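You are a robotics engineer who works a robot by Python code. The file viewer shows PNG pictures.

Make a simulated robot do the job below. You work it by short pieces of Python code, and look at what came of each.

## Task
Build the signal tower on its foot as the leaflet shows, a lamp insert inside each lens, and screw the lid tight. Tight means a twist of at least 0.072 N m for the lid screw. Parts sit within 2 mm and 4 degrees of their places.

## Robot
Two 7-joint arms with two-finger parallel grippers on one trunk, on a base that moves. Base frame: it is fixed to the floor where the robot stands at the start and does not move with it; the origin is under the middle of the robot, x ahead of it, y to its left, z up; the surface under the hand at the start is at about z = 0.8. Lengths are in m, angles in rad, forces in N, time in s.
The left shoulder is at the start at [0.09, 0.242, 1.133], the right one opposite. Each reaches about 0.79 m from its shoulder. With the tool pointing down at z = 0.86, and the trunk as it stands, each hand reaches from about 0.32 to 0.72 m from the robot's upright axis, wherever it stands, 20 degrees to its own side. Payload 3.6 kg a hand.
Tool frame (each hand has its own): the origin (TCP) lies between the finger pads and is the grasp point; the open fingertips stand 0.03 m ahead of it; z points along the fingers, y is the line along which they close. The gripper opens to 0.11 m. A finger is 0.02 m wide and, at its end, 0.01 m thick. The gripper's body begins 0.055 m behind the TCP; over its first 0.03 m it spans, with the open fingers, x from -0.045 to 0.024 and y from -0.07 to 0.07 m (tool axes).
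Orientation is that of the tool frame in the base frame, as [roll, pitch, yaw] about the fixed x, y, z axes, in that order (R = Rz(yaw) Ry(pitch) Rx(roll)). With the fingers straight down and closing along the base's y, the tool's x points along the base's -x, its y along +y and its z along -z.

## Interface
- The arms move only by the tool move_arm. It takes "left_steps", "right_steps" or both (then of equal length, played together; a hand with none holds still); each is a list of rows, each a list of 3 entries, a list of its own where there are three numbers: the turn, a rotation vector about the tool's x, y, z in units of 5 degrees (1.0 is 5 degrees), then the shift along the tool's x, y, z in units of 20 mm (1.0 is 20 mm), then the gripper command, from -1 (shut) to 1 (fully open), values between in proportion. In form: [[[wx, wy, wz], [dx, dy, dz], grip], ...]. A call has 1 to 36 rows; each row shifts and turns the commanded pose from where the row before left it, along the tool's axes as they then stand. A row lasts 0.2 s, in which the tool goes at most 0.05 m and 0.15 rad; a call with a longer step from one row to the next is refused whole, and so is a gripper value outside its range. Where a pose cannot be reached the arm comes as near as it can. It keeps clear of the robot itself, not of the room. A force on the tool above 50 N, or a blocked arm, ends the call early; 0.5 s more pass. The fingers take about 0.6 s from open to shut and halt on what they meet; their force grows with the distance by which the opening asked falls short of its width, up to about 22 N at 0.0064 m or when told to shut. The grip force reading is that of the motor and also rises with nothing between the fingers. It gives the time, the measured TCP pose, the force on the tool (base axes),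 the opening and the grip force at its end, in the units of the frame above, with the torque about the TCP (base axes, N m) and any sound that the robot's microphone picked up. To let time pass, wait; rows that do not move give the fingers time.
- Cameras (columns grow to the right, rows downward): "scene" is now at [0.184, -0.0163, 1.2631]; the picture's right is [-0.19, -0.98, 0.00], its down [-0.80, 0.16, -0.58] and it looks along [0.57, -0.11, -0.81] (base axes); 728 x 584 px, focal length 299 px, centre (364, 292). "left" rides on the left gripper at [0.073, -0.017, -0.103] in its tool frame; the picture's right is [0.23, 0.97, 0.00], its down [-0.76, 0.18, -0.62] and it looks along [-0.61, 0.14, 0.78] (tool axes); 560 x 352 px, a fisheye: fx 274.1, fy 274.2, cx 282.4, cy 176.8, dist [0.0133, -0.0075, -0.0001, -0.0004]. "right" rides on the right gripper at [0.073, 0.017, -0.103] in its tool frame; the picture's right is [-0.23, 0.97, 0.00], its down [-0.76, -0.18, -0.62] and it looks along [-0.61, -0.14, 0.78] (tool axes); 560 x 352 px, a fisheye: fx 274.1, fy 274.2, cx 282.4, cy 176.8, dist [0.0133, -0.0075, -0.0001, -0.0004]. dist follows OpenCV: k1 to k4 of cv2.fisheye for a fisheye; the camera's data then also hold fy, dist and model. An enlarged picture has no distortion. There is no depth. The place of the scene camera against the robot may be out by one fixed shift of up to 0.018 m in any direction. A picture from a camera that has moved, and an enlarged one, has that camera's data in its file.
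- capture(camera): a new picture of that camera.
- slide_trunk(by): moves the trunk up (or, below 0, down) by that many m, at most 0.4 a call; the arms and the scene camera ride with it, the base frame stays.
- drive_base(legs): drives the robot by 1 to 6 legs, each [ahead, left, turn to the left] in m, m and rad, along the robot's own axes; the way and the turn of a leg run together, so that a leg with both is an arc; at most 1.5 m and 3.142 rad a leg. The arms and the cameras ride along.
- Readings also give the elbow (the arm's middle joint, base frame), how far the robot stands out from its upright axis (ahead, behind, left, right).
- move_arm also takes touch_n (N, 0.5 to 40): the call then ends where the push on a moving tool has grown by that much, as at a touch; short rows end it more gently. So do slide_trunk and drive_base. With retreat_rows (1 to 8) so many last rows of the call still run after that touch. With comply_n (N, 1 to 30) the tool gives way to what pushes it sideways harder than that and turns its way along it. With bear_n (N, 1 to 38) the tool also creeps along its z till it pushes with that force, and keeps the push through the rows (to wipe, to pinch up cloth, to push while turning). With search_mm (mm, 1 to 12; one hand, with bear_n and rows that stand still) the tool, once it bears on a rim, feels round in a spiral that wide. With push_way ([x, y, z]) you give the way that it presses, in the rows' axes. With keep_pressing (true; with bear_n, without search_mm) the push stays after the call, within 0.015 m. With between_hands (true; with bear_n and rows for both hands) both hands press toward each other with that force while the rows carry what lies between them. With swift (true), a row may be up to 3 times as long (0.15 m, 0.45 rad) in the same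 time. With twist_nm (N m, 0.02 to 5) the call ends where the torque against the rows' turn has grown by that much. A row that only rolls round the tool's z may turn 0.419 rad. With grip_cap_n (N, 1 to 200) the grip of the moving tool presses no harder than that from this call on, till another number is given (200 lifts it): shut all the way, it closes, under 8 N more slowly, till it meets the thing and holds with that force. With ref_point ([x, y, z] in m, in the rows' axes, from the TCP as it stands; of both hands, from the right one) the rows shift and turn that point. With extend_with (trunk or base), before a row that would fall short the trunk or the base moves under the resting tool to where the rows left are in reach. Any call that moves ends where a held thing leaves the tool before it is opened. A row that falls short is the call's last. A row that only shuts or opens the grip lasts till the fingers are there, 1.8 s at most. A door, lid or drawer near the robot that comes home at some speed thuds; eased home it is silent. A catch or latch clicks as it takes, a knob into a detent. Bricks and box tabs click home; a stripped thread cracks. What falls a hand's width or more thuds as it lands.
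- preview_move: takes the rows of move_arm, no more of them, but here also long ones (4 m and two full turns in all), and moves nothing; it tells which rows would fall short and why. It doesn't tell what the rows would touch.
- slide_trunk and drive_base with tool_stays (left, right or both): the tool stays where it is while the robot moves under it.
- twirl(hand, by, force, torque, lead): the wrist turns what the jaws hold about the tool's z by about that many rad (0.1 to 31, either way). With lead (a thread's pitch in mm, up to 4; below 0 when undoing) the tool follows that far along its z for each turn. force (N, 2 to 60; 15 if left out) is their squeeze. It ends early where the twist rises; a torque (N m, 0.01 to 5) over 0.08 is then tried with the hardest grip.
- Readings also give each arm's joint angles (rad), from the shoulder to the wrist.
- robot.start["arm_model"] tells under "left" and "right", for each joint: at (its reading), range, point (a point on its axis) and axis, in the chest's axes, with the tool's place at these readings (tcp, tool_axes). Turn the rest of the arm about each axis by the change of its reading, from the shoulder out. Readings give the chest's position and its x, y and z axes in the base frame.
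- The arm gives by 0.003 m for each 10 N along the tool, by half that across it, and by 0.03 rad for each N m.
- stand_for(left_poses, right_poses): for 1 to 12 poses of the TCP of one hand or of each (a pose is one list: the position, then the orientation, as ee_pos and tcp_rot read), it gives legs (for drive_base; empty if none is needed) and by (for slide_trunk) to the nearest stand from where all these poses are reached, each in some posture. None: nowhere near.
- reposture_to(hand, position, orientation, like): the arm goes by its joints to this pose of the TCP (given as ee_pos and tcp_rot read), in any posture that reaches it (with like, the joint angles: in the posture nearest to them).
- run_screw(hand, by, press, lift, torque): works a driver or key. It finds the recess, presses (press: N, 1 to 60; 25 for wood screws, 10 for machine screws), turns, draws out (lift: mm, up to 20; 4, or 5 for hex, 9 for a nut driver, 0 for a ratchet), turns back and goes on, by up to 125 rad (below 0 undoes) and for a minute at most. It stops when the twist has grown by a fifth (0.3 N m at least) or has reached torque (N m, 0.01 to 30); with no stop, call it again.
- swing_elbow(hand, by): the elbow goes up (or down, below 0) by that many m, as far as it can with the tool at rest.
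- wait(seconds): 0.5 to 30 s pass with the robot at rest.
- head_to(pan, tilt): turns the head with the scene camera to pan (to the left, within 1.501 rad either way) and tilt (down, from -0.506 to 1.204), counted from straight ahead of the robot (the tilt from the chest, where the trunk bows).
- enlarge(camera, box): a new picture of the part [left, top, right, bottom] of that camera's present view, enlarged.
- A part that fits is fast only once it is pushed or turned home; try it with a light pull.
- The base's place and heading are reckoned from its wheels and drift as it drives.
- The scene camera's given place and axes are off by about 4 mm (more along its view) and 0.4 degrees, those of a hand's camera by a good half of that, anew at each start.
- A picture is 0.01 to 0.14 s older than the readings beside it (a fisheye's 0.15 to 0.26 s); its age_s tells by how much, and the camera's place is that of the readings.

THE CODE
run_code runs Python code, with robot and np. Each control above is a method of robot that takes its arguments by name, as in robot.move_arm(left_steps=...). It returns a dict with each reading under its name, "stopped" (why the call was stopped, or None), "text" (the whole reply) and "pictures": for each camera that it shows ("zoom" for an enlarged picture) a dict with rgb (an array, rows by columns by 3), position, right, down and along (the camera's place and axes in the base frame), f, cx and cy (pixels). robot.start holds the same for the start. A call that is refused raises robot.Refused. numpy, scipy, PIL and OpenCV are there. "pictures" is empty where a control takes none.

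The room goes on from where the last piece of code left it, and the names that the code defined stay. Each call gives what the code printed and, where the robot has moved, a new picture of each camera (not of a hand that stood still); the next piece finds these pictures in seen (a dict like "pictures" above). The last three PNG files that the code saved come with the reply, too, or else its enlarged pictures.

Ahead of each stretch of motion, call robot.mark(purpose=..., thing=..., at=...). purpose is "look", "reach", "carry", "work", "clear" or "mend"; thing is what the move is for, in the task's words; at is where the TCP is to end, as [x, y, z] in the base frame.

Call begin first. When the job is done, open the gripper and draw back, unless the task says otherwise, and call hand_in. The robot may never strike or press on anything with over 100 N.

Request:
begin()

```text
The code runs in /workdir/runs/start0.
time_s: 0.0
left_ee_pos: [0.4939, 0.1669, 1.1611]
left_tcp_rot: [3.142, 0.001, 3.141]
left_wrist_force: [0.3, -0.1, -0.1]
left_wrist_torque: [-0.01, 0.02, 0.01]
left_grip_width: 0.1103
left_grip_force: 0.1
left_joint angles: [2.367, 0.581, -1.719, 1.571, 2.84, -2.189, 1.77]
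left_elbow: [0.3222, 0.3908, 1.2848]
right_ee_pos: [0.3098, -0.1582, 1.2133]
right_tcp_rot: [3.14, -0.004, -3.141]
right_wrist_force: [0.7, -0.9, -0.1]
right_wrist_torque: [-0.01, -0.02, -0.03]
right_grip_width: 0.1098
right_grip_force: 0.0
right_joint angles: [2.4, 0.712, -1.262, 2.065, -1.709, 2.452, -2.515]
right_elbow: [0.2915, -0.4271, 1.2906]
trunk travel left (down, up): [-0.25, 0.513]
robot x, y, heading: [-0.0005, 0.0019, -0.002]
stands out: [0.55, 0.27, 0.459, 0.494]
chest position: [0.0701, 0.0009, 1.136]
chest axes: [[0.9804, 0.0, -0.1969], [0.0, 1.0, 0.0], [0.1969, 0.0, 0.9804]]
head pan, tilt: [-0.195, 0.949]
at 0 s; pictures: scene, right, left
```

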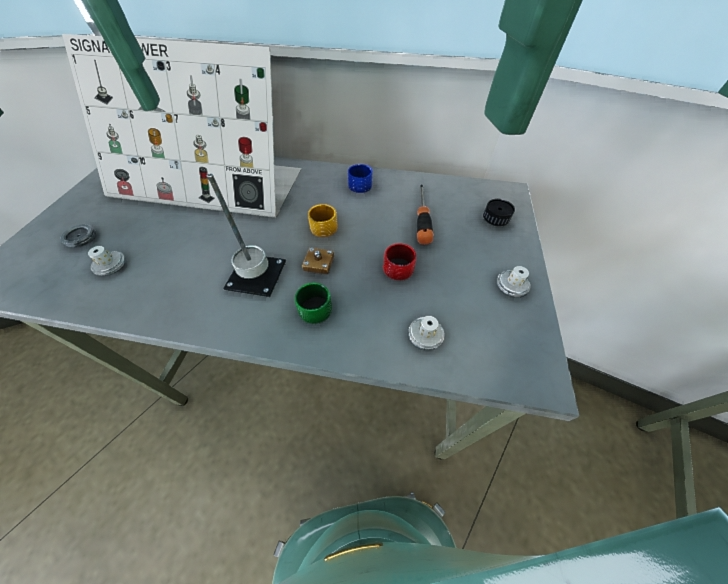

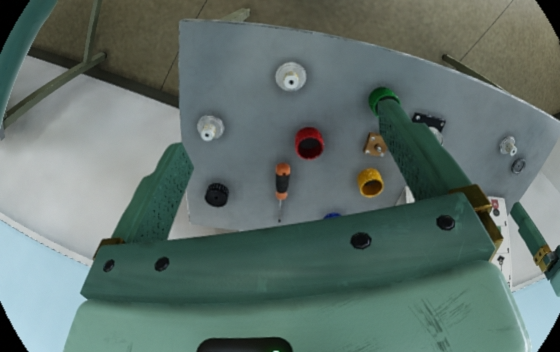

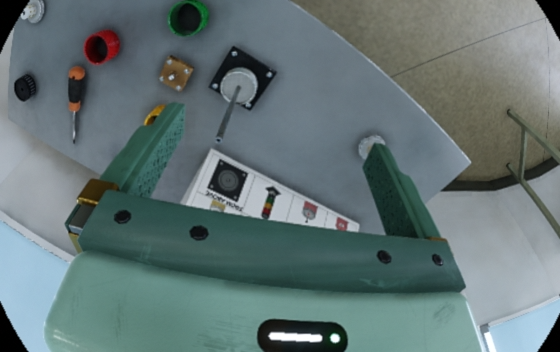

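```python
from PIL import Image
def sv(p,name):
    Image.fromarray(p['rgb'] if isinstance(p,dict) else p).save(name)
r=robot.enlarge(camera='scene',box=[55,25,285,225])
print(r.keys()); print(r['text']); z=r['pictures']['zoom']; print({k:(v.shape if k=='rgb' else v) for k,v in z.items()})
sv(z,'a.png')
print(robot.start.keys()); print(robot.start['arm_model'])
for k,p in robot.start['pictures'].items(): print(k,{k:(v.shape if k=='rgb' else v) for k,v in p.items()})
```

```text
dict_keys(['stopped', 'text', '2.92 times; it has an f, cx and cy of its own', 'pictures'])
2.92 times; it has an f, cx and cy of its own
{'position': array([ 0.184 , -0.0163,  1.2631]), 'right': array([-1.938e-01, -9.810e-01,  1.000e-04]), 'down': array([-0.7984,  0.1577, -0.5811]), 'along': array([ 0.5701, -0.1127, -0.8138]), 'f': 872.7, 'cx': 930.5, 'cy': 779.6, 'age_s': 0.123, 'rgb': (584, 728, 3)}
dict_keys(['stopped', 'text', 'time_s', 'left_ee_pos', 'left_tcp_rot', 'left_wrist_force', 'left_wrist_torque', 'left_grip_width', 'left_grip_force', 'left_joint angles', 'left_elbow', 'right_ee_pos', 'right_tcp_rot', 'right_wrist_force', 'right_wrist_torque', 'right_grip_width', 'right_grip_force', 'right_joint angles', 'right_elbow', 'trunk travel left (down, up)', 'robot x, y, heading', 'stands out', 'chest position', 'chest axes', 'head pan, tilt', 'pictures', 'arm_model'])
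{'left': {'at': [2.36702, 0.58154, -1.71863, 1.57097, 2.8393, -2.18794, 1.76924], 'range': [[-1.15192, 2.96706], [-0.40143, 2.56563], [-2.56563, 2.56563], [0.03491, 2.51327], [-2.86234, 2.86234], [-2.86234, 2.86234], [-3.00197, 3.00197]], 'point': [[0.0193, 0.1737, 0.0002], [0.0193, 0.2417, 0.0002], [0.074, 0.2931, 0.0561], [0.2157, 0.389, 0.1949], [0.2774, 0.3288, 0.2387], [0.3724, 0.1669, 0.2946], [0.3833, 0.1669, 0.2407]], 'axis': [[0.0, -1.0, 0.0], [-0.7151, 0.0, 0.699], [-0.5841, -0.5493, -0.5976], [0.6508, 0.1231, -0.7492], [-0.4849, 0.8266, -0.2855], [-0.9312, 0.1702, 0.3225], [-0.1976, 0.0004, 0.9803]], 'slides': [False, False, False, False, False, False, False], 'tcp': [0.4099, 0.1669, 0.1083], 'tool_axes': [[-0.9803, -0.0008, -0.1976], [-0.0007, 1.0, -0.0005], [0.1976, -0.0004, -0.9803]]}, 'right': {'at': [2.39965, 0.71297, -1.26152, 2.06438, -1.70868, 2.45236, -2.51467], 'range': [[-1.15192, 2.96706], [-0.40143, 2.56563], [-2.56563, 2.56563], [0.03491, 2.51327], [-2.86234, 2.86234], [-2.86234, 2.86234], [-3.00197, 3.00197]], 'point': [[0.0193, -0.1737, 0.0002], [0.0193, -0.2417, 0.0002], [0.0671, -0.3029, 0.0524], [0.1844, -0.4247, 0.1936], [0.1939, -0.3446, 0.2468], [0.1803, -0.1596, 0.3097], [0.1911, -0.1596, 0.2558]], 'axis': [[0.0, -1.0, 0.0], [0.7376, 0.0, -0.6753], [0.5108, -0.654, 0.5579], [-0.837, -0.2303, 0.4964], [-0.0693, 0.9444, 0.3213], [-0.4006, 0.701, -0.5901], [0.1962, 0.0002, -0.9806]], 'slides': [False, False, False, False, False, False, False], 'tcp': [0.2176, -0.1596, 0.1234], 'tool_axes': [[-0.9806, -0.0008, -0.1962], [-0.0008, 1.0, 0.0], [0.1962, 0.0002, -0.9806]]}}
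scene {'position': array([ 0.184 , -0.0163,  1.2631]), 'right': array([-1.938e-01, -9.810e-01,  1.000e-04]), 'down': array([-0.7984,  0.1577, -0.5811]), 'along': array([ 0.5701, -0.1127, -0.8138]), 'f': 298.9, 'cx': 364.0, 'cy': 292.0, 'age_s': 0.123, 'rgb': (584, 728, 3)}
right {'position': array([ 0.2374, -0.142 ,  1.3177]), 'right': array([ 2.268e-01,  9.739e-01, -5.000e-04]), 'down': array([ 0.7628, -0.1773,  0.6218]), 'along': array([ 0.6055, -0.1415, -0.7832]), 'f': 274.1, 'cx': 282.4, 'cy': 176.8, 'fy': 274.2, 'dist': array([ 0.0133, -0.0075, -0.0001, -0.0004]), 'model': 'fisheye', 'age_s': 0.199, 'rgb': (352, 560, 3)}
left {'position': array([0.4216, 0.1494, 1.2646]), 'right': array([-2.275e-01,  9.738e-01,  1.000e-04]), 'down': array([0.761 , 0.1778, 0.6241]), 'along': array([ 0.6076,  0.1421, -0.7814]), 'f': 274.1, 'cx': 282.4, 'cy': 176.8, 'fy': 274.2, 'dist': array([ 0.0133, -0.0075, -0.0001, -0.0004]), 'model': 'fisheye', 'age_s': 0.238, 'rgb': (352, 560, 3)}
at 0 s; pictures: a.png
```

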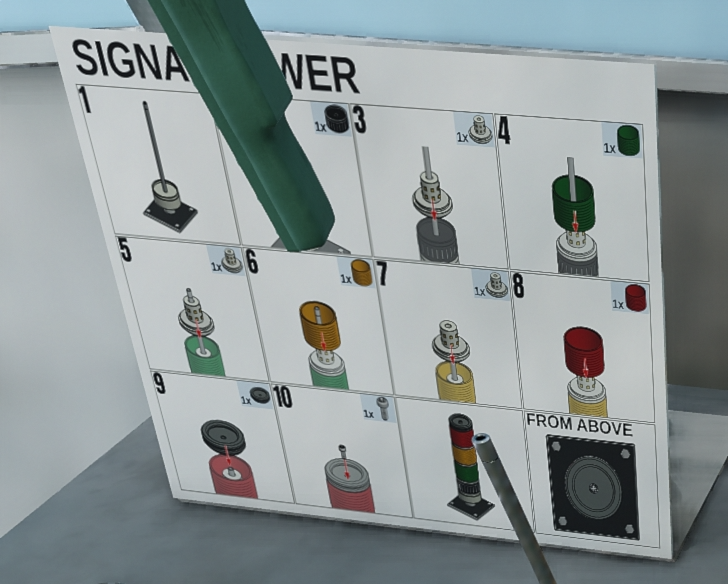

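```python
def zoom(cam,box,name=None):
    z=robot.enlarge(camera=cam,box=[int(b) for b in box])['pictures']['zoom']
    if name: sv(z,name)
    return z
zoom('scene',[160,55,280,140],'a.png');zoom('scene',[85,100,205,200],'b.png');zoom('scene',[170,130,280,218],'c.png')
```

```text
at 0 s; pictures: a.png, b.png, c.png
```

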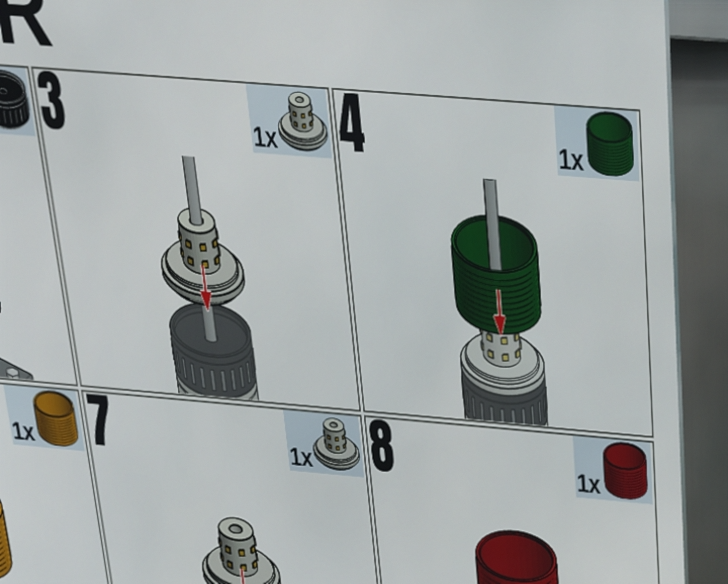

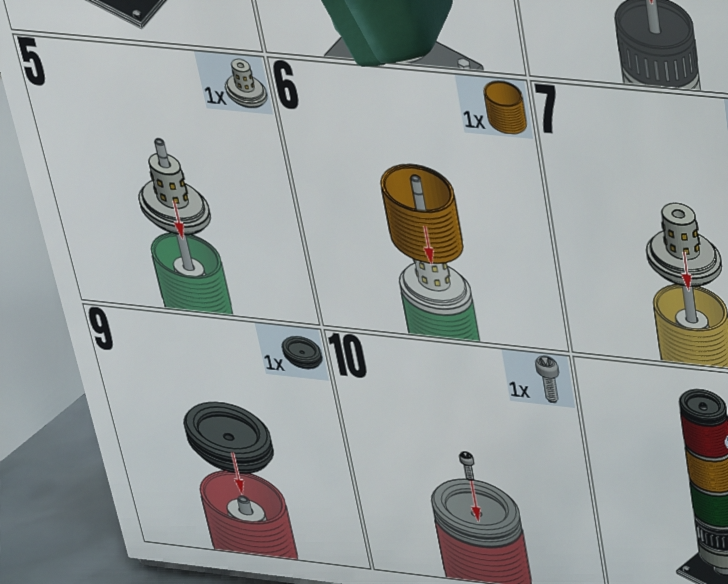

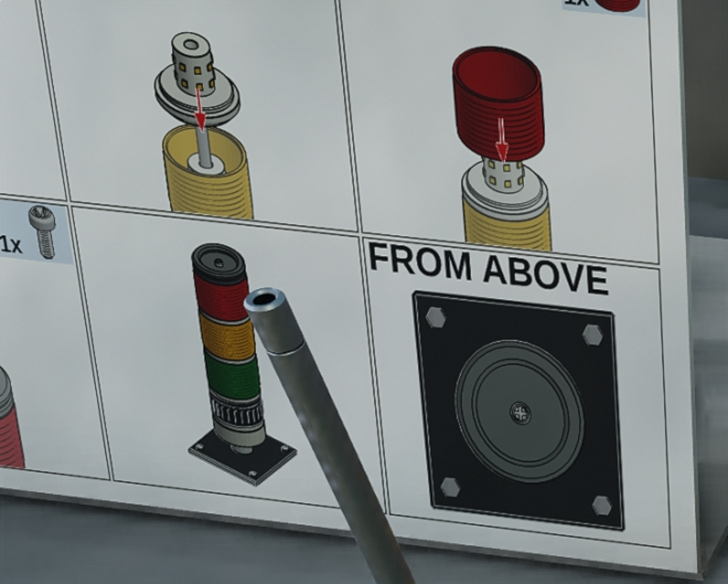

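```python
Z1=zoom('scene',[200,165,350,305],'a.png');Z2=zoom('scene',[45,200,155,290],'b.png');Z3=zoom('scene',[395,250,545,370],'c.png')
```

```text
at 0 s; pictures: a.png, b.png, c.png
```

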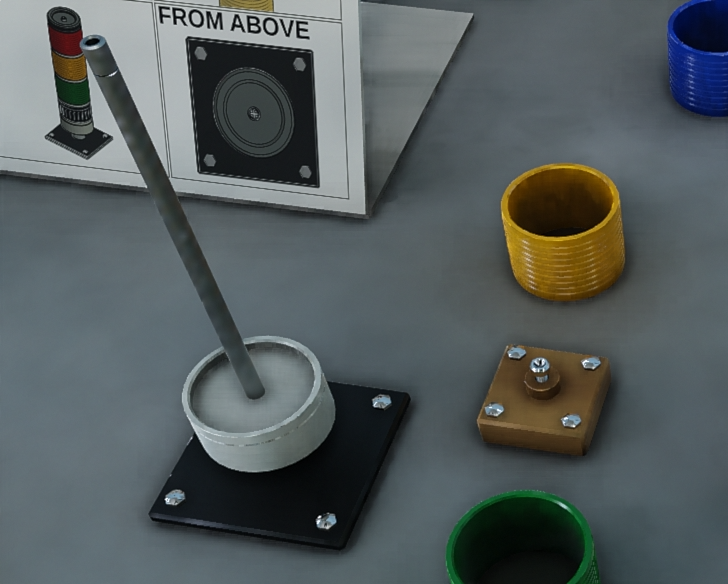

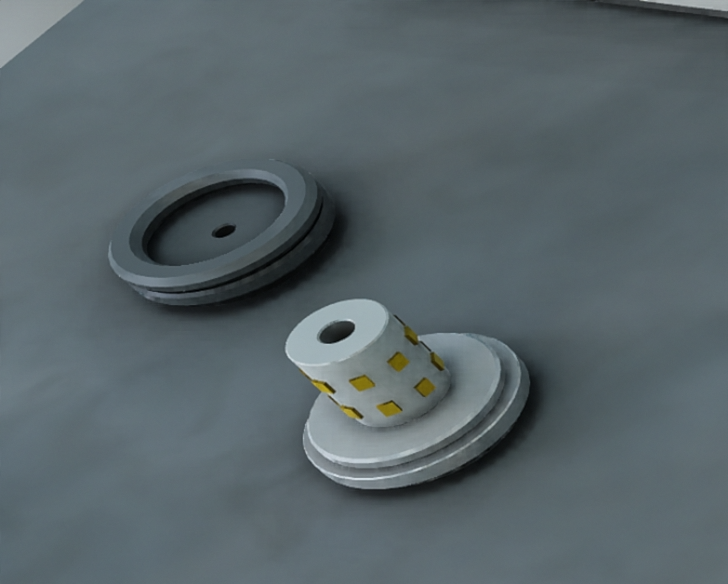

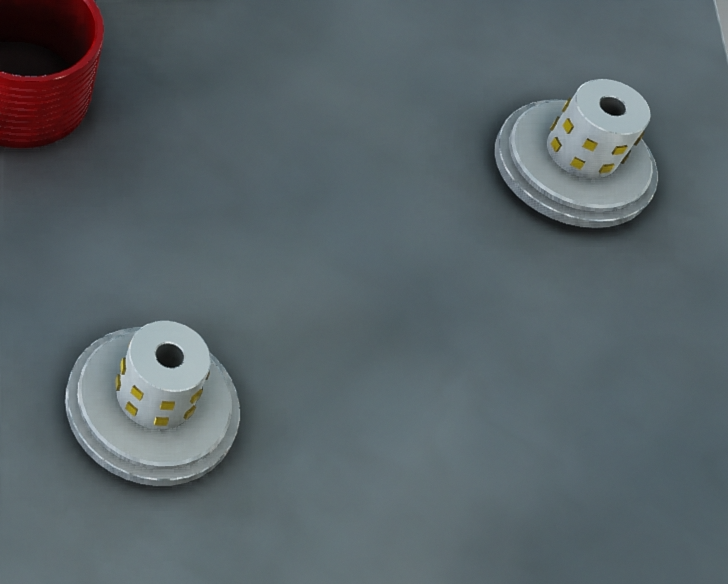

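```python
Z4=zoom('scene',[460,180,540,244],'a.png');Z5=zoom('scene',[370,170,480,290],'b.png');Z6=zoom('scene',[290,235,350,283],'c.png')
```

```text
at 0 s; pictures: a.png, b.png, c.png
```

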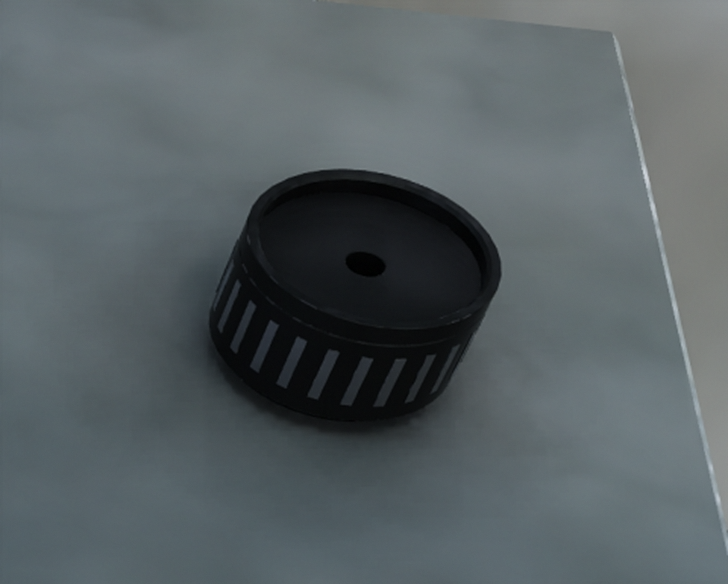

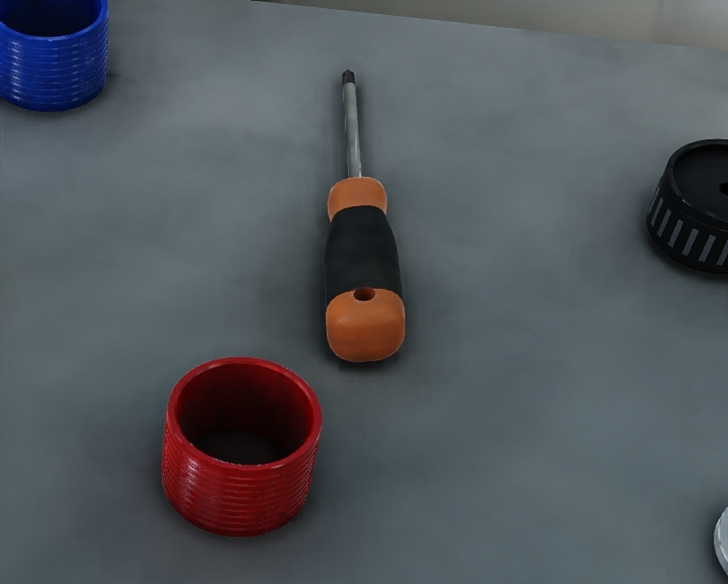

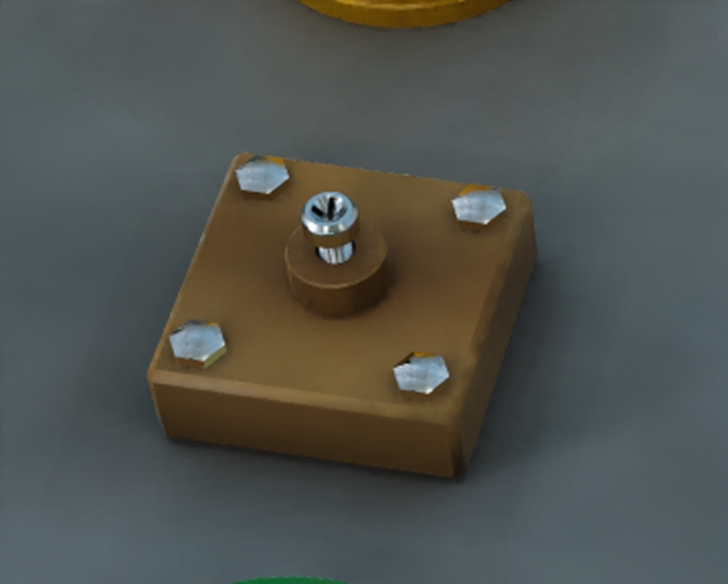

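```python
L1=zoom('left',[150,20,300,160],'a.png');R1=zoom('right',[180,50,350,230],'b.png');R2=zoom('right',[340,70,540,220],'c.png')
```

```text
at 0 s; pictures: a.png, b.png, c.png
```

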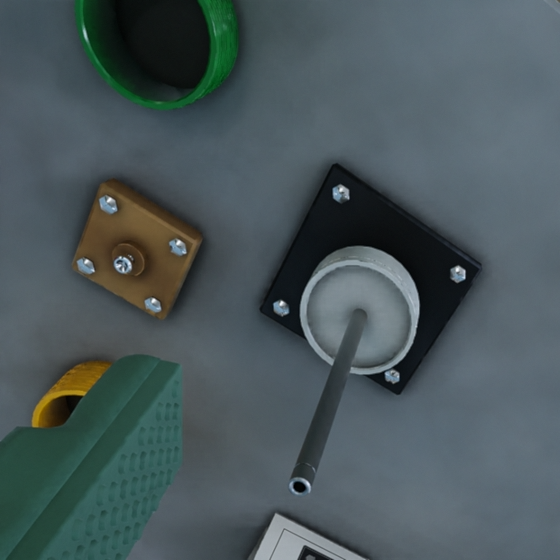

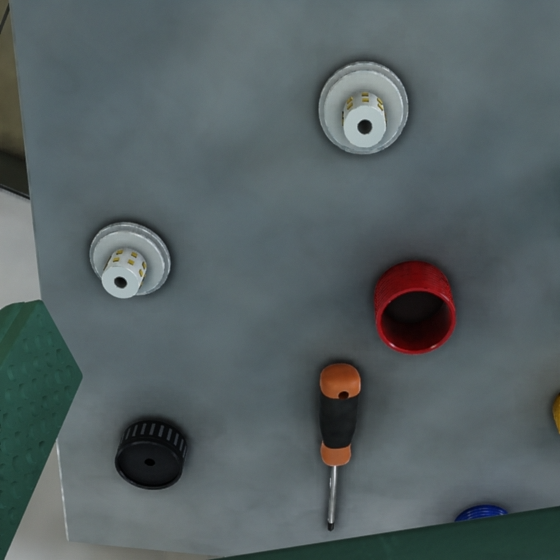

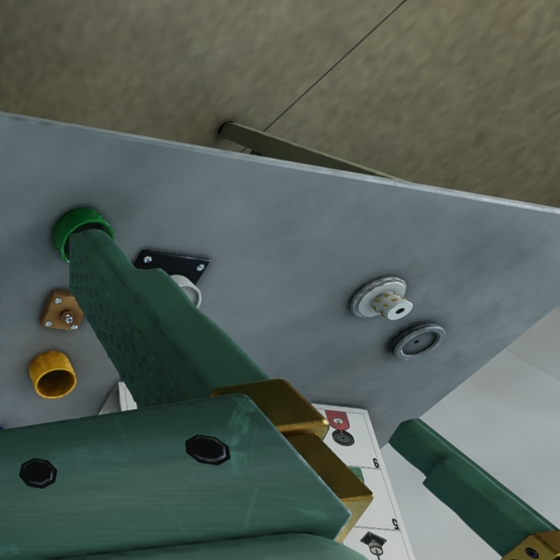

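```python
import cv2
from scipy.spatial.transform import Rotation as Rot
from scipy.optimize import least_squares
np.set_printoptions(precision=4,suppress=True,linewidth=150)
def ray(p,u,v):
    if p.get('model')=='fisheye':
        K=np.array([[p['f'],0,p['cx']],[0,p['fy'],p['cy']],[0,0,1.]])
        x,y=cv2.fisheye.undistortPoints(np.array([[[u,v]]],float),K,np.array(p['dist'],float))[0,0]
    else: x,y=(u-p['cx'])/p['f'],(v-p['cy'])/p['f']
    d=np.array(p['along'])+x*np.array(p['right'])+y*np.array(p['down'])
    return np.array(p['position']),d/np.linalg.norm(d)
def proj(p,X):
    X=np.atleast_2d(X)-np.array(p['position'])
    c=np.stack([X@p['right'],X@p['down'],X@p['along']],1)
    if p.get('model')=='fisheye':
        r=np.hypot(c[:,0],c[:,1]);th=np.arctan2(r,c[:,2]);k=p['dist']
        td=th*(1+k[0]*th**2+k[1]*th**4+k[2]*th**6+k[3]*th**8)
        return np.stack([p['cx']+p['f']*td*c[:,0]/r,p['cy']+p['fy']*td*c[:,1]/r],1)
    return np.stack([p['cx']+p['f']*c[:,0]/c[:,2],p['cy']+p['f']*c[:,1]/c[:,2]],1)
def onz(p,u,v,z):
    o,d=ray(p,u,v);return o+d*(z-o[2])/d[2]
def tri(obs):
    A=np.zeros((3,3));b=np.zeros(3);rs=[ray(*o) for o in obs]
    for o,d in rs:
        M=np.eye(3)-np.outer(d,d);A+=M;b+=M@o
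    X=np.linalg.solve(A,b)
    return X,[round(float(np.linalg.norm(np.cross(X-o,d)))*1000,2) for o,d in rs]
OB={'rod':[(Z1,93,42),(L1,299,486)],'fb1':[(Z1,326,522),(L1,341,193),(R2,147,259)],'fb2':[(Z1,175,497),(L1,458,273),(R2,200,267)],'fb3':[(Z1,382,401),(L1,281,308)],
'screw':[(Z1,540,364),(L1,123,264),(R2,66,319)],'hb1':[(Z1,571,420),(L1,108,203)],'hb2':[(Z1,494,409),(L1,178,246)],'hb3':[(Z1,517,353),(L1,152,304)],'hb4':[(Z1,591,363),(L1,86,265)],
'A':[(Z3,169,355),(R1,365,127)],'B':[(Z3,612,105),(R1,121,282)],'buz':[(Z4,365,263),(R1,149,462)],'tip':[(Z5,348,70),(R1,331,529)],'hole':[(Z5,364,294),(R1,343,394)],'C':[(Z2,336,331),(R2,399,310)],'lid':[(Z2,224,231),(R2,419,342)]}
for k,o in OB.items(): print(k,*tri(o))
```

```text
rod [0.5745 0.1168 1.0287] [1.68, 1.68]
fb1 [0.5386 0.0967 0.8101] [3.67, 1.05, 3.26]
fb2 [0.5627 0.1612 0.8136] [4.66, 1.06, 3.95]
fb3 [0.6007 0.0718 0.8188] [0.37, 0.37]
screw [ 0.5927 -0.006   0.8302] [4.98, 1.62, 4.51]
hb1 [ 0.5668 -0.0138  0.8235] [1.22, 1.22]
hb2 [0.5787 0.0201 0.8256] [0.97, 0.97]
hb3 [0.6118 0.0066 0.8257] [1.26, 1.26]
hb4 [ 0.6004 -0.0271  0.8231] [1.77, 1.77]
A [ 0.394  -0.1628  0.8522] [1.03, 1.03]
B [ 0.4508 -0.3403  0.8704] [1.35, 1.35]
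buz [ 0.6155 -0.3867  0.863 ] [0.52, 0.52]
tip [ 0.7505 -0.2665  0.8427] [2.76, 2.76]
hole [ 0.5894 -0.2193  0.8563] [1.67, 1.67]
C [0.6694 0.4056 0.8389] [6.85, 6.85]
lid [0.7587 0.486  0.811 ] [5.48, 5.48]
at 0 s; pictures: none, as the robot has not moved
```

```python
def corr(p,c):
    q=dict(p);R=Rot.from_rotvec(c[3:6]).as_matrix()
    q['position']=np.array(p['position'])+c[:3]
    for k in('right','down','along'):q[k]=R@np.array(p[k])
    return q
camof=lambda p:0 if p['position'][0]<0.2 else (1 if p['position'][1]>0 else 2)
OB['rodb']=[(Z1,255,392),(L1,359,316)]
names=list(OB);X0=np.array([tri(OB[k])[0] for k in names])
def res(x):
    c=x[:18].reshape(3,6);X=dict(zip(names,x[18:].reshape(-1,3)));r=[]
    for k in names:
        for p,u,v in OB[k]:
            r+=list((proj(corr(p,c[camof(p)]),X[k])[0]-[u,v])/p['f']/0.0012)
    r+=list(c[0,:3]/0.01)+list(c[0,3:]/0.006)
    for i in(1,2):r+=list(c[i,:3]/0.002)+list(c[i,3:]/0.004)
    for a,b in[('A','B'),('A','C'),('fb1','fb2'),('fb1','fb3'),('hb1','hb2'),('hb1','hb3'),('hb1','hb4')]:r.append((X[a][2]-X[b][2])/0.0003)
    r+=list((X['rod'][:2]-X['rodb'][:2])/0.0007)
    return np.array(r)
s=least_squares(res,np.r_[np.zeros(18),X0.ravel()],x_scale=0.001)
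C0=s.x[:18].reshape(3,6);print(C0,s.cost)
cov=np.linalg.inv(s.jac.T@s.jac);sd=np.sqrt(np.diag(cov))
P=dict(zip(names,s.x[18:].reshape(-1,3)))
for k,e in zip(names,sd[18:].reshape(-1,3)):print(k,P[k],e)
```

```text
[[ 0.0066 -0.0031 -0.0202 -0.0002 -0.0014  0.0023]
 [-0.0001  0.0002  0.0009  0.0021  0.0004 -0.0006]
 [-0.0001 -0.     -0.0001 -0.0041  0.0003 -0.0006]] 13.522579722002423
rod [0.5881 0.1156 1.006 ] [0.0033 0.002  0.0036]
fb1 [0.5415 0.0956 0.7995] [0.003  0.0021 0.0056]
fb2 [0.5675 0.1617 0.7996] [0.0033 0.0025 0.0056]
fb3 [0.6081 0.0695 0.7995] [0.0036 0.0021 0.0056]
screw [ 0.5959 -0.0077  0.8198] [0.0035 0.0019 0.0053]
hb1 [ 0.5707 -0.0173  0.8087] [0.0033 0.002  0.0055]
hb2 [0.584  0.0169 0.8088] [0.0034 0.002  0.0055]
hb3 [0.6179 0.0031 0.8087] [0.0037 0.002  0.0055]
hb4 [ 0.6047 -0.0304  0.8087] [0.0036 0.0021 0.0055]
A [ 0.4013 -0.1657  0.8317] [0.0023 0.0025 0.0056]
B [ 0.4705 -0.3592  0.8317] [0.003  0.0045 0.0056]
buz [ 0.6559 -0.4159  0.8141] [0.0067 0.0062 0.0076]
tip [ 0.7923 -0.2811  0.8009] [0.0087 0.0044 0.008 ]
hole [ 0.6129 -0.2279  0.8228] [0.005  0.0034 0.0065]
C [0.6681 0.3995 0.8317] [0.0049 0.0051 0.0056]
lid [0.7551 0.4777 0.8053] [0.0075 0.0077 0.0074]
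rodb [0.5881 0.1155 0.8374] [0.0033 0.0021 0.0053]
at 0 s; pictures: none, as the robot has not moved
```

```python
S0=corr(robot.start['pictures']['scene'],C0[0])
def zoomat(cam,X,half,base=None,name=None):
    b=base if base is not None else robot.capture(camera=cam)['pictures'][cam]
    u,v=proj(b,X)[0]
    H,W=b['rgb'].shape[:2]
    hw=half*(1.246 if cam=='scene' else 1)
    return zoom(cam,[max(0,round(u-hw)),max(0,round(v-half)),min(W,round(u+hw)),min(H,round(v+half))],name)
Zg=corr(zoom('scene',[273,270,353,334],'a.png'),C0[0])
Zf=corr(zoom('scene',[210,235,295,303],'b.png'),C0[0])
Za=corr(zoom('scene',[390,303,464,362],'c.png'),C0[0])
```

```text
at 0 s; pictures: a.png, b.png, c.png
```

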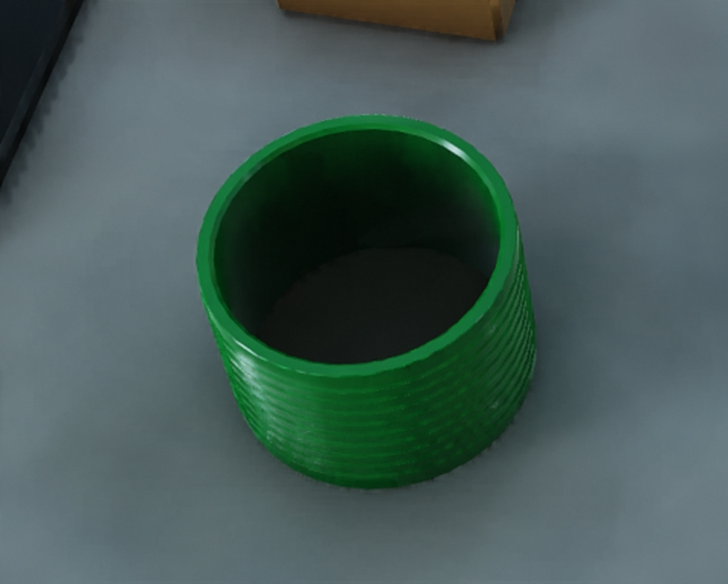

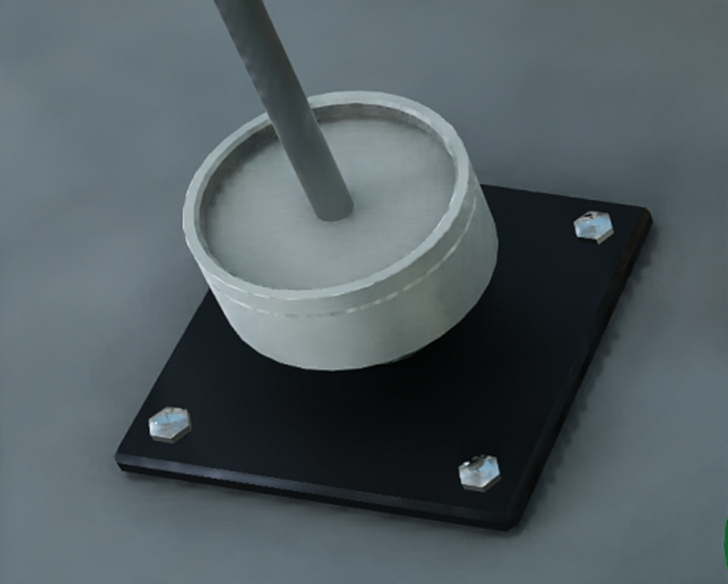

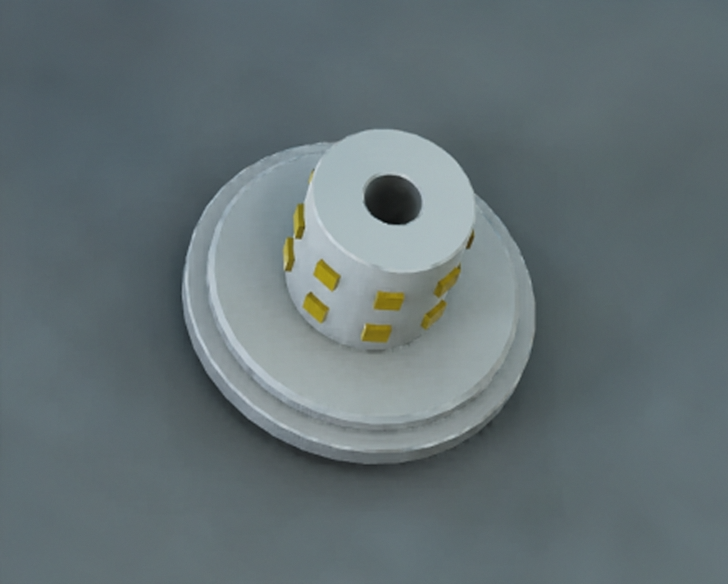

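```python
def circ_z(p,pts,z):
    Q=np.array([onz(p,u,v,z)[:2] for u,v in pts])
    s=least_squares(lambda x:np.hypot(*(Q-x[:2]).T)-x[2],np.r_[Q.mean(0),0.02],x_scale=.001)
    return s.x,np.abs(s.fun).max()
def circ_axis(p,pts,xy,z0,r=None):
    def f(x):
        Q=np.array([onz(p,u,v,x[0])[:2] for u,v in pts]);return np.hypot(*(Q-xy).T)-(x[1] if r is None else r)
    s=least_squares(f,[z0,0.02],x_scale=.001,gtol=1e-14);return s.x,np.abs(s.fun).max()
c,e=circ_z(Za,[(380,129),(475,205),(400,273),(310,195),(330,243),(450,154)],0.8317);print('A top',c,e)
print('hole',circ_z(Za,[(363,197),(392,174),(422,200),(394,225)],0.8317))
print('col base',circ_axis(Za,[(290,295),(320,333),(370,350),(420,338)],c[:2],0.8,c[2]))
print('upper spigot top',circ_axis(Za,[(210,270),(240,360),(300,408),(370,424),(450,406),(500,362),(519,290),(250,184)],c[:2],0.8))
print('flange top',circ_axis(Za,[(184,280),(210,365),(280,427),(370,451),(460,432),(520,370),(535,310),(240,171),(300,146)],c[:2],0.8))
print('flange bot',circ_axis(Za,[(280,440),(370,464),(440,453)],c[:2],0.8,0.03))
c,e=circ_z(Zg,[(197,255),(250,155),(370,115),(470,147),(519,230),(470,328),(340,377),(230,339)],0.835);print('green top',c,e)
print('in',circ_z(Zg,[(215,255),(370,130),(500,230),(340,363)],0.835))
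print('bot',circ_axis(Zg,[(270,450),(370,489),(470,459),(525,398)],c[:2],0.8,c[2]))
xy=P['rod'][:2]
print('foot rim',circ_axis(Zf,[(183,220),(230,134),(360,91),(440,117),(471,175),(420,258),(300,298),(215,278)],xy,0.84))
print('foot rim in',circ_axis(Zf,[(198,220),(360,105),(457,175),(300,286)],xy,0.84))
print('foot floor',circ_axis(Zf,[(365,119),(420,132),(240,161)],xy,0.84,0.027))
print('foot bot',circ_axis(Zf,[(250,346),(330,370),(420,351),(480,297)],xy,0.84,0.03))
Zb=corr(Z4,C0[0])
for z in (0.815,0.82,0.825):
    c,e=circ_z(Zb,[(246,228),(280,181),(340,168),(420,186),(480,227),(501,272),(470,315),(400,330),(320,312),(265,272)],z);print('buz top',c,e)
print('hole',circ_axis(Zb,[(346,261),(364,251),(385,266),(368,277)],c[:2],0.82))
print('bot',circ_axis(Zb,[(212,340),(260,395),(350,421),(420,408)],c[:2],0.8,c[2]))
Zl=corr(Z2,C0[0])
c,e=circ_z(Zl,[(143,242),(180,200),(250,180),(285,196),(250,240),(180,265)],0.809);print('lid inner',c,e)
print('lid outer',circ_axis(Zl,[(109,250),(160,188),(260,159),(318,190),(280,248),(200,283),(140,285)],c[:2],0.8))
print('lid hole',circ_axis(Zl,[(212,234),(226,224),(236,228),(221,238)],c[:2],0.8))
for uv in [(116,460),(512,521),(652,210)]:print(onz(Zf,*uv,0.797))
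```

```text
A top [ 0.4006 -0.1661  0.0132] 0.0001792092715038711
hole (array([ 0.4007, -0.1662,  0.0047]), np.float64(2.1208027347272007e-06))
col base (array([0.8052, 0.02  ]), np.float64(0.0003134121188672796))
upper spigot top (array([0.8032, 0.0257]), np.float64(0.0004978517524541412))
flange top (array([0.8005, 0.0293]), np.float64(0.0004858983455161142))
flange bot (array([0.7974, 0.02  ]), np.float64(0.0001302648137691681))
green top [0.4849 0.0109 0.0292] 0.00044038444484519393
in (array([0.4846, 0.0106, 0.0259]), np.float64(1.6027407261722665e-05))
bot (array([0.7956, 0.02  ]), np.float64(0.0003756743289628009))
foot rim (array([0.8416, 0.0294]), np.float64(0.00038334140571515476))
foot rim in (array([0.8412, 0.0261]), np.float64(0.000660955606656962))
foot floor (array([0.8358, 0.02  ]), np.float64(0.0007324310777752432))
foot bot (array([0.8189, 0.02  ]), np.float64(0.0005939238371371093))
buz top [ 0.6601 -0.4193  0.03  ] 0.0006023332735316037
buz top [ 0.6547 -0.4147  0.0296] 0.0005952953161467052
buz top [ 0.6492 -0.41    0.0293] 0.0005882573588629654
hole (array([0.8203, 0.0047]), np.float64(0.0004427725733742614))
bot (array([0.7971, 0.02  ]), np.float64(0.00041829746263070955))
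lid inner [0.7548 0.4772 0.0193] 0.0009016826729131705
lid outer (array([0.8089, 0.0296]), np.float64(0.000804603816518961))
lid hole (array([0.8047, 0.0034]), np.float64(4.323829769342256e-05))
[0.5614 0.173  0.797 ]
[0.5287 0.0892 0.797 ]
[0.6121 0.0563 0.797 ]
at 0 s; pictures: none, as the robot has not moved
```

```python
ZT=0.794
for uv in [(0,311),(578,415),(528,184),(300,160),(0,246),(95,170)]:print('table',onz(S0,*uv,ZT))
for uv in [(104,196),(275,217),(301,168)]:print('leaflet',onz(S0,*uv,ZT))
for n,uv in dict(green=(313,297),red=(400,254),amber=(322,213),blue=(360,172)).items():print(n,onz(S0,*uv,0.835))
print('leaflet top', tri([(corr(z if False else robot.start['pictures']['scene'],C0[0]),270,47),(corr(robot.start['pictures']['left'],C0[1]),182,204)]))
D=[np.pi,0,np.pi]
def sf(l=None,r=None):
    kw={}
    if l:kw['left_poses']=[list(map(float,p))+(D if len(p)==3 else []) for p in l]
    if r:kw['right_poses']=[list(map(float,p))+(D if len(p)==3 else []) for p in r]
    print(robot.stand_for(**kw)['text'])
rodp=[[0.588,0.116,1.08],[0.588,0.116,0.87]]
sf(r=[[0.655,-0.415,0.83]])
sf(r=rodp)
sf(l=rodp)
sf(l=[[0.755,0.478,0.83]])
sf(l=[[0.668,0.40,0.83]])
sf(r=rodp+[[0.655,-0.415,0.83],[0.40,-0.166,0.83],[0.47,-0.36,0.83]])
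sf(l=rodp+[[0.755,0.478,0.83],[0.668,0.40,0.83]],r=rodp+[[0.655,-0.415,0.83],[0.40,-0.166,0.83],[0.47,-0.36,0.83]])
sf(l=rodp+[[0.755,0.478,0.83],[0.668,0.40,0.83]])
```

```text
table [0.5889 0.5582 0.794 ]
table [ 0.2358 -0.3393  0.794 ]
table [ 0.7529 -0.5456  0.794 ]
table [0.9699 0.0047 0.794 ]
table [0.7663 0.6382 0.794 ]
table [1.0252 0.5332 0.794 ]
leaflet [0.9038 0.477  0.794 ]
leaflet [0.7485 0.0759 0.794 ]
leaflet [0.9314 0.0047 0.794 ]
green [0.4836 0.0096 0.835 ]
red [ 0.5494 -0.1572  0.835 ]
amber [ 0.6915 -0.0286  0.835 ]
blue [ 0.8205 -0.1327  0.835 ]
leaflet top (array([0.6278, 0.0499, 1.1043]), [51.14, 51.14])
legs: [[0.075, 0.0, 0.0]]
by: -0.1
legs: [[0.15, 0.075, 0.0]]
by: 0.0
legs: [[0.075, 0.0, 0.0]]
by: 0.0
legs: [[0.225, 0.075, 0.0]]
by: 0.0
legs: [[0.15, 0.0, 0.0]]
by: 0.0
legs: [[0.225, 0.075, 0.0]]
by: 0.1
legs: [[0.225, 0.075, 0.0]]
by: 0.1
legs: [[0.225, 0.075, 0.0]]
by: 0.0
at 0 s; pictures: scene
```

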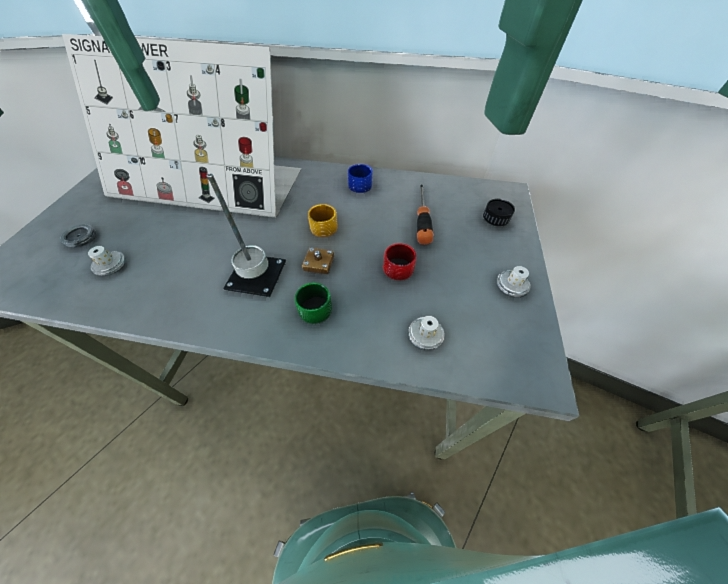

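```python
RD=np.diag([-1.,1,-1]);rad=np.radians
def Rt(az,th):return Rot.from_euler('z',rad(az)).as_matrix()@Rot.from_euler('y',-rad(th)).as_matrix()@RD
ST=dict(robot.start)
def pose(h,s=None):
    s=s or ST
    return np.array(s[h+'_ee_pos'],float),Rot.from_euler('xyz',s[h+'_tcp_rot']).as_matrix()
def gcmd(w):return float(np.clip(w/0.055-1,-1,1))
def torows(p0,R0,seq):
    rows=[]
    for p,R,g in seq:
        rows.append([list(map(float,Rot.from_matrix(R0.T@R).as_rotvec()/rad(5))),list(map(float,R0.T@(np.array(p)-p0)/0.02)),float(g)]);p0,R0=np.array(p),R
    return rows
def prev(h,wps,shift=(0,0,0)):
    p0,R0=pose(h)
    return robot.preview_move(**{h+'_steps':torows(p0,R0,[(np.array(w[0])-shift,w[1],1) for w in wps])})
def at(G,R,zg=0.02):return np.array(G,float)-R[:,2]*zg,R
AM=robot.start['arm_model']
def fk(h,q,full=False):
    m=AM[h];R=np.eye(3);t=np.zeros(3);pts=[];axs=[]
    for i in range(7):
        a=np.array(m['axis'][i]);a=a/np.linalg.norm(a);p=np.array(m['point'][i])
        pts.append(R@p+t);axs.append(R@a)
        Ri=Rot.from_rotvec(a*(q[i]-m['at'][i])).as_matrix()
        t=t+R@(p-Ri@p);R=R@Ri
    T=R@np.array(m['tcp'])+t;RR=R@np.array(m['tool_axes']).T
    return (T,RR,np.array(pts),np.array(axs)) if full else (T,RR)
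def chest(s=None):
    s=s or ST;return np.array(s['chest position']),np.array(s['chest axes']).T
cp,cR=chest()
for h in('left','right'):
    T,R=fk(h,ST[h+'_joint angles']);print(cp+cR@T,(cR@R).round(3))
ROD=np.array([0.588,0.1156,1.006])
for sh in [(0,0,0),(0.1,0.06,0)]:
    w=[at([0.655,-0.415,0.9],Rt(-10,43)),at([0.655,-0.415,0.812],Rt(-10,43)),at([0.655,-0.415,0.95],Rt(-10,43)),at([.588,.116,1.04],Rt(35,43)),at([.588,.116,0.855],Rt(35,43)),at([.5,.05,0.95],Rt(35,43)),at([.485,.01,0.82],Rt(35,43)),at([.485,.01,1.04],Rt(35,43)),at([.4,-.166,0.9],Rt(45,43)),at([.4,-.166,0.82],Rt(45,43)),at([.47,-.36,0.82],Rt(10,43))]
    r=prev('right',w,sh);print(r['text']);print(r.keys())
```

```text
[0.4932 0.1678 1.1613] [[-1.    -0.001  0.   ]
 [-0.001  1.     0.001]
 [-0.     0.001 -1.   ]]
[ 0.3077 -0.1585  1.214 ] [[-1.    -0.002  0.   ]
 [-0.002  1.    -0.001]
 [-0.    -0.001 -1.   ]]
right hand would fall short: row 7, 8, 9, 10 (row 7: joint 5 at its end (1 is at the shoulder); short by 0.052 m and 0.0 rad; another posture of the arm reaches the last pose; with extend_with the robot looks for a place from which the rows are in reach)
dict_keys(['stopped', 'text', 'right hand would fall short', 'pictures'])
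right hand would fall short: row 7, 8, 9, 10, 11 (row 7: joint 4, 5 at its end (1 is at the shoulder); short by 0.12 m and 0.0 rad; another posture of the arm reaches the last pose; with extend_with the robot looks for a place from which the rows are in reach)
dict_keys(['stopped', 'text', 'right hand would fall short', 'pictures'])
at 0 s; pictures: scene
```

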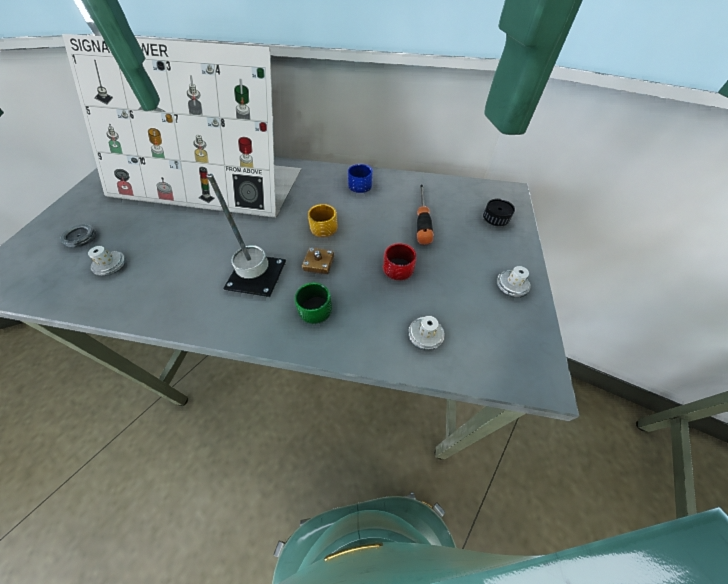

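```python
def _rot(a,t):
    K=np.array([[0,-a[2],a[1]],[a[2],0,-a[0]],[-a[1],a[0],0]]);return np.eye(3)+np.sin(t)*K+(1-np.cos(t))*K@K
MD={h:dict(a=np.array(AM[h]['axis'])/np.linalg.norm(AM[h]['axis'],axis=1)[:,None],p=np.array(AM[h]['point']),at=np.array(AM[h]['at']),rg=np.array(AM[h]['range']),tcp=np.array(AM[h]['tcp']),R=Rot.from_matrix(np.array(AM[h]['tool_axes']).T).as_matrix()) for h in AM}
def fk(h,q,full=False):
    m=MD[h];R=np.eye(3);t=np.zeros(3);pts=[];axs=[]
    for i in range(7):
        a=m['a'][i];p=m['p'][i];pts.append(R@p+t);axs.append(R@a)
        Ri=_rot(a,q[i]-m['at'][i]);t=t+R@(p-Ri@p);R=R@Ri
    T=R@m['tcp']+t;RR=R@m['R']
    return (T,RR,np.array(pts),np.array(axs)) if full else (T,RR)
def ik(h,p,R,q0,ch,it=60,center=0.0):
    cp,cR=ch;pt=cR.T@(p-cp);Rg=cR.T@R;q=np.array(q0,float);rg=MD[h]['rg'];mid=rg.mean(1);hw=(rg[:,1]-rg[:,0])/2
    for k in range(it):
        T,RR,pts,axs=fk(h,q,True)
        e=np.r_[pt-T,0.3*Rot.from_matrix(Rg@RR.T).as_rotvec()]
        cen=center if k<it*0.7 else 0
        if np.linalg.norm(e)<1e-4 and not cen:break
        J=np.r_[np.cross(axs,T-pts).T,0.3*axs.T]
        Jp=J.T@np.linalg.inv(J@J.T+1e-4*np.eye(6));dq=Jp@e
        if cen:u=(q-mid)/hw;dq+=(np.eye(7)-Jp@J)@(-cen*u**7/hw)
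        hit=((q+dq<rg[:,0])|(q+dq>rg[:,1]))
        if hit.any():
            J[:,hit]=0;dq=J.T@np.linalg.solve(J@J.T+1e-4*np.eye(6),e)
        m=np.abs(dq).max();q=np.clip(q+dq*min(1,0.4/(m+1e-9)),rg[:,0],rg[:,1])
    return q,np.linalg.norm(e),cp+cR@pts[3]
rng=np.random.default_rng(0)
def sols(h,p,R,ch,n=24):
    rg=MD[h]['rg'];out={}
    for i in range(n):
        q,e,el=ik(h,p,R,rng.uniform(rg[:,0],rg[:,1]),ch,center=1.0)
        if e<1e-3:
            mg=np.minimum(q-rg[:,0],rg[:,1]-q).min();key=(q[5]>0,q[4]>0)
            if key not in out or mg>out[key][0]:out[key]=(mg,q,el)
    return [out[k] for k in sorted(out)]
def show(h,n,pr,ch):
    print(h,n)
    for mg,q,el in sols(h,*pr,ch):print('   %.2f'%mg,q.round(2),el.round(2))
ch=chest()
for n,pr in [('buz',at([0.655,-0.415,0.812],Rt(-10,43))),('top',at([.588,.116,1.04],Rt(35,43))),('bot',at([.588,.116,.855],Rt(35,43))),('green',at([.485,.01,0.82],Rt(35,43))),('A',at([.4,-.166,0.82],Rt(45,43))),('B',at([.47,-.36,0.82],Rt(10,43)))]:show('right',n,pr,ch)
for n,pr in [('C',at([0.668,0.4,0.82],Rt(0,43))),('top',at([.588,.116,1.04],Rt(-30,43))),('bot',at([.588,.116,.89],Rt(-30,43)))]:show('left',n,pr,ch)
```

```text
right buz
   0.15 [ 1.83 -0.26  2.22  1.49 -0.47 -0.88 -1.46] [ 0.4  -0.18  1.13]
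   1.02 [ 0.76  0.79 -0.52  1.49  0.87 -1.2   0.89] [ 0.23 -0.45  0.95]
   0.24 [ 1.58  1.02 -1.84  1.49 -2.62  0.77 -2.15] [ 0.27 -0.49  1.09]
   0.25 [ 0.85 -0.15  0.72  1.49  2.56  1.48  2.15] [ 0.3  -0.21  0.9 ]
right top
   0.51 [ 1.94  0.11 -1.58  1.53  1.51 -1.28  1.31] [ 0.4  -0.25  1.19]
   0.47 [ 2.19  0.07 -1.89  1.53 -2.04  0.97 -2.35] [ 0.38 -0.23  1.25]
   0.07 [ 1.16 -0.34 -0.56  1.53  2.62  2.14  2.61] [ 0.34 -0.12  0.99]
right bot
   0.50 [ 1.49  0.1  -1.61  1.46  1.   -1.15  1.31] [ 0.39 -0.24  1.04]
   0.33 [ 1.8   0.02 -2.02  1.46 -2.53  0.86 -2.04] [ 0.4  -0.22  1.13]
   0.08 [ 0.74 -0.32 -0.56  1.46  2.69  1.58  2.72] [ 0.26 -0.13  0.89]
right green
   0.46 [ 1.04  0.46 -1.34  2.05  0.79 -1.47  1.32] [ 0.31 -0.35  0.94]
   0.25 [ 0.28 -0.16 -0.48  2.05  2.61  1.75  2.45] [ 0.14 -0.18  0.83]
right A
   0.08 [ 0.97  1.23 -1.41  2.43  0.72 -0.87  0.92] [ 0.19 -0.52  1.04]
   0.00 [ 0.88  1.22 -1.31  2.43 -2.86  0.89 -2.73] [ 0.18 -0.52  1.03]
right B
   0.30 [ 0.55  1.49 -0.91  2.21  0.66 -0.76  1.24] [ 0.12 -0.55  1.09]
   0.04 [ 0.05  1.4  -0.35  2.21 -2.82  0.82 -2.47] [ 0.11 -0.55  1.07]
   0.15 [ 0.38 -0.22  0.72  2.21  2.71  2.14  1.58] [ 0.17 -0.19  0.83]
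left C
   1.07 [ 1.09  0.97 -1.07  1.44  1.07 -0.9   0.82] [0.25 0.49 1.02]
   0.47 [ 1.64  1.   -1.9   1.44 -2.39  0.61 -2.36] [0.28 0.49 1.1 ]
   0.23 [ 0.94 -0.17  0.81  1.44  2.56  1.56  1.89] [0.31 0.21 0.92]
left top
   0.56 [ 1.91  0.78 -1.54  1.96  1.56 -1.26  1.12] [0.33 0.44 1.17]
   0.45 [ 2.21  0.75 -1.92  1.96 -2.1   0.99 -2.55] [0.32 0.43 1.23]
left bot
   0.58 [ 0.74  0.33 -0.46  1.93  1.08 -1.78  0.69] [0.27 0.33 0.89]
   0.30 [ 1.83  0.73 -1.94  1.93 -2.56  0.87 -2.3 ] [0.34 0.43 1.14]
   0.23 [ 0.61 -0.16 -0.05  1.93  2.63  2.05  2.08] [0.24 0.19 0.86]
at 0 s; pictures: none, as the robot has not moved
```

```python
def zoom(cam,box,name=None):
    z=dict(robot.enlarge(camera=cam,box=[int(b) for b in box])['pictures']['zoom']);z['cam']=cam
    if cam!='scene':z['tool']=pose(cam)
    if name: sv(z,name)
    return z
for p in(Z1,Z2,Z3,Z4,Z5,Z6):p['cam']='scene'
L1['cam']='left';R1['cam']=R2['cam']='right'
Z7=zoom('scene',[193,158,233,190],'a.png');L2=zoom('left',[198,118,238,158],'b.png');Z8=zoom('scene',[55,218,101,255],'c.png')
```

```text
at 0 s; pictures: a.png, b.png, c.png
```

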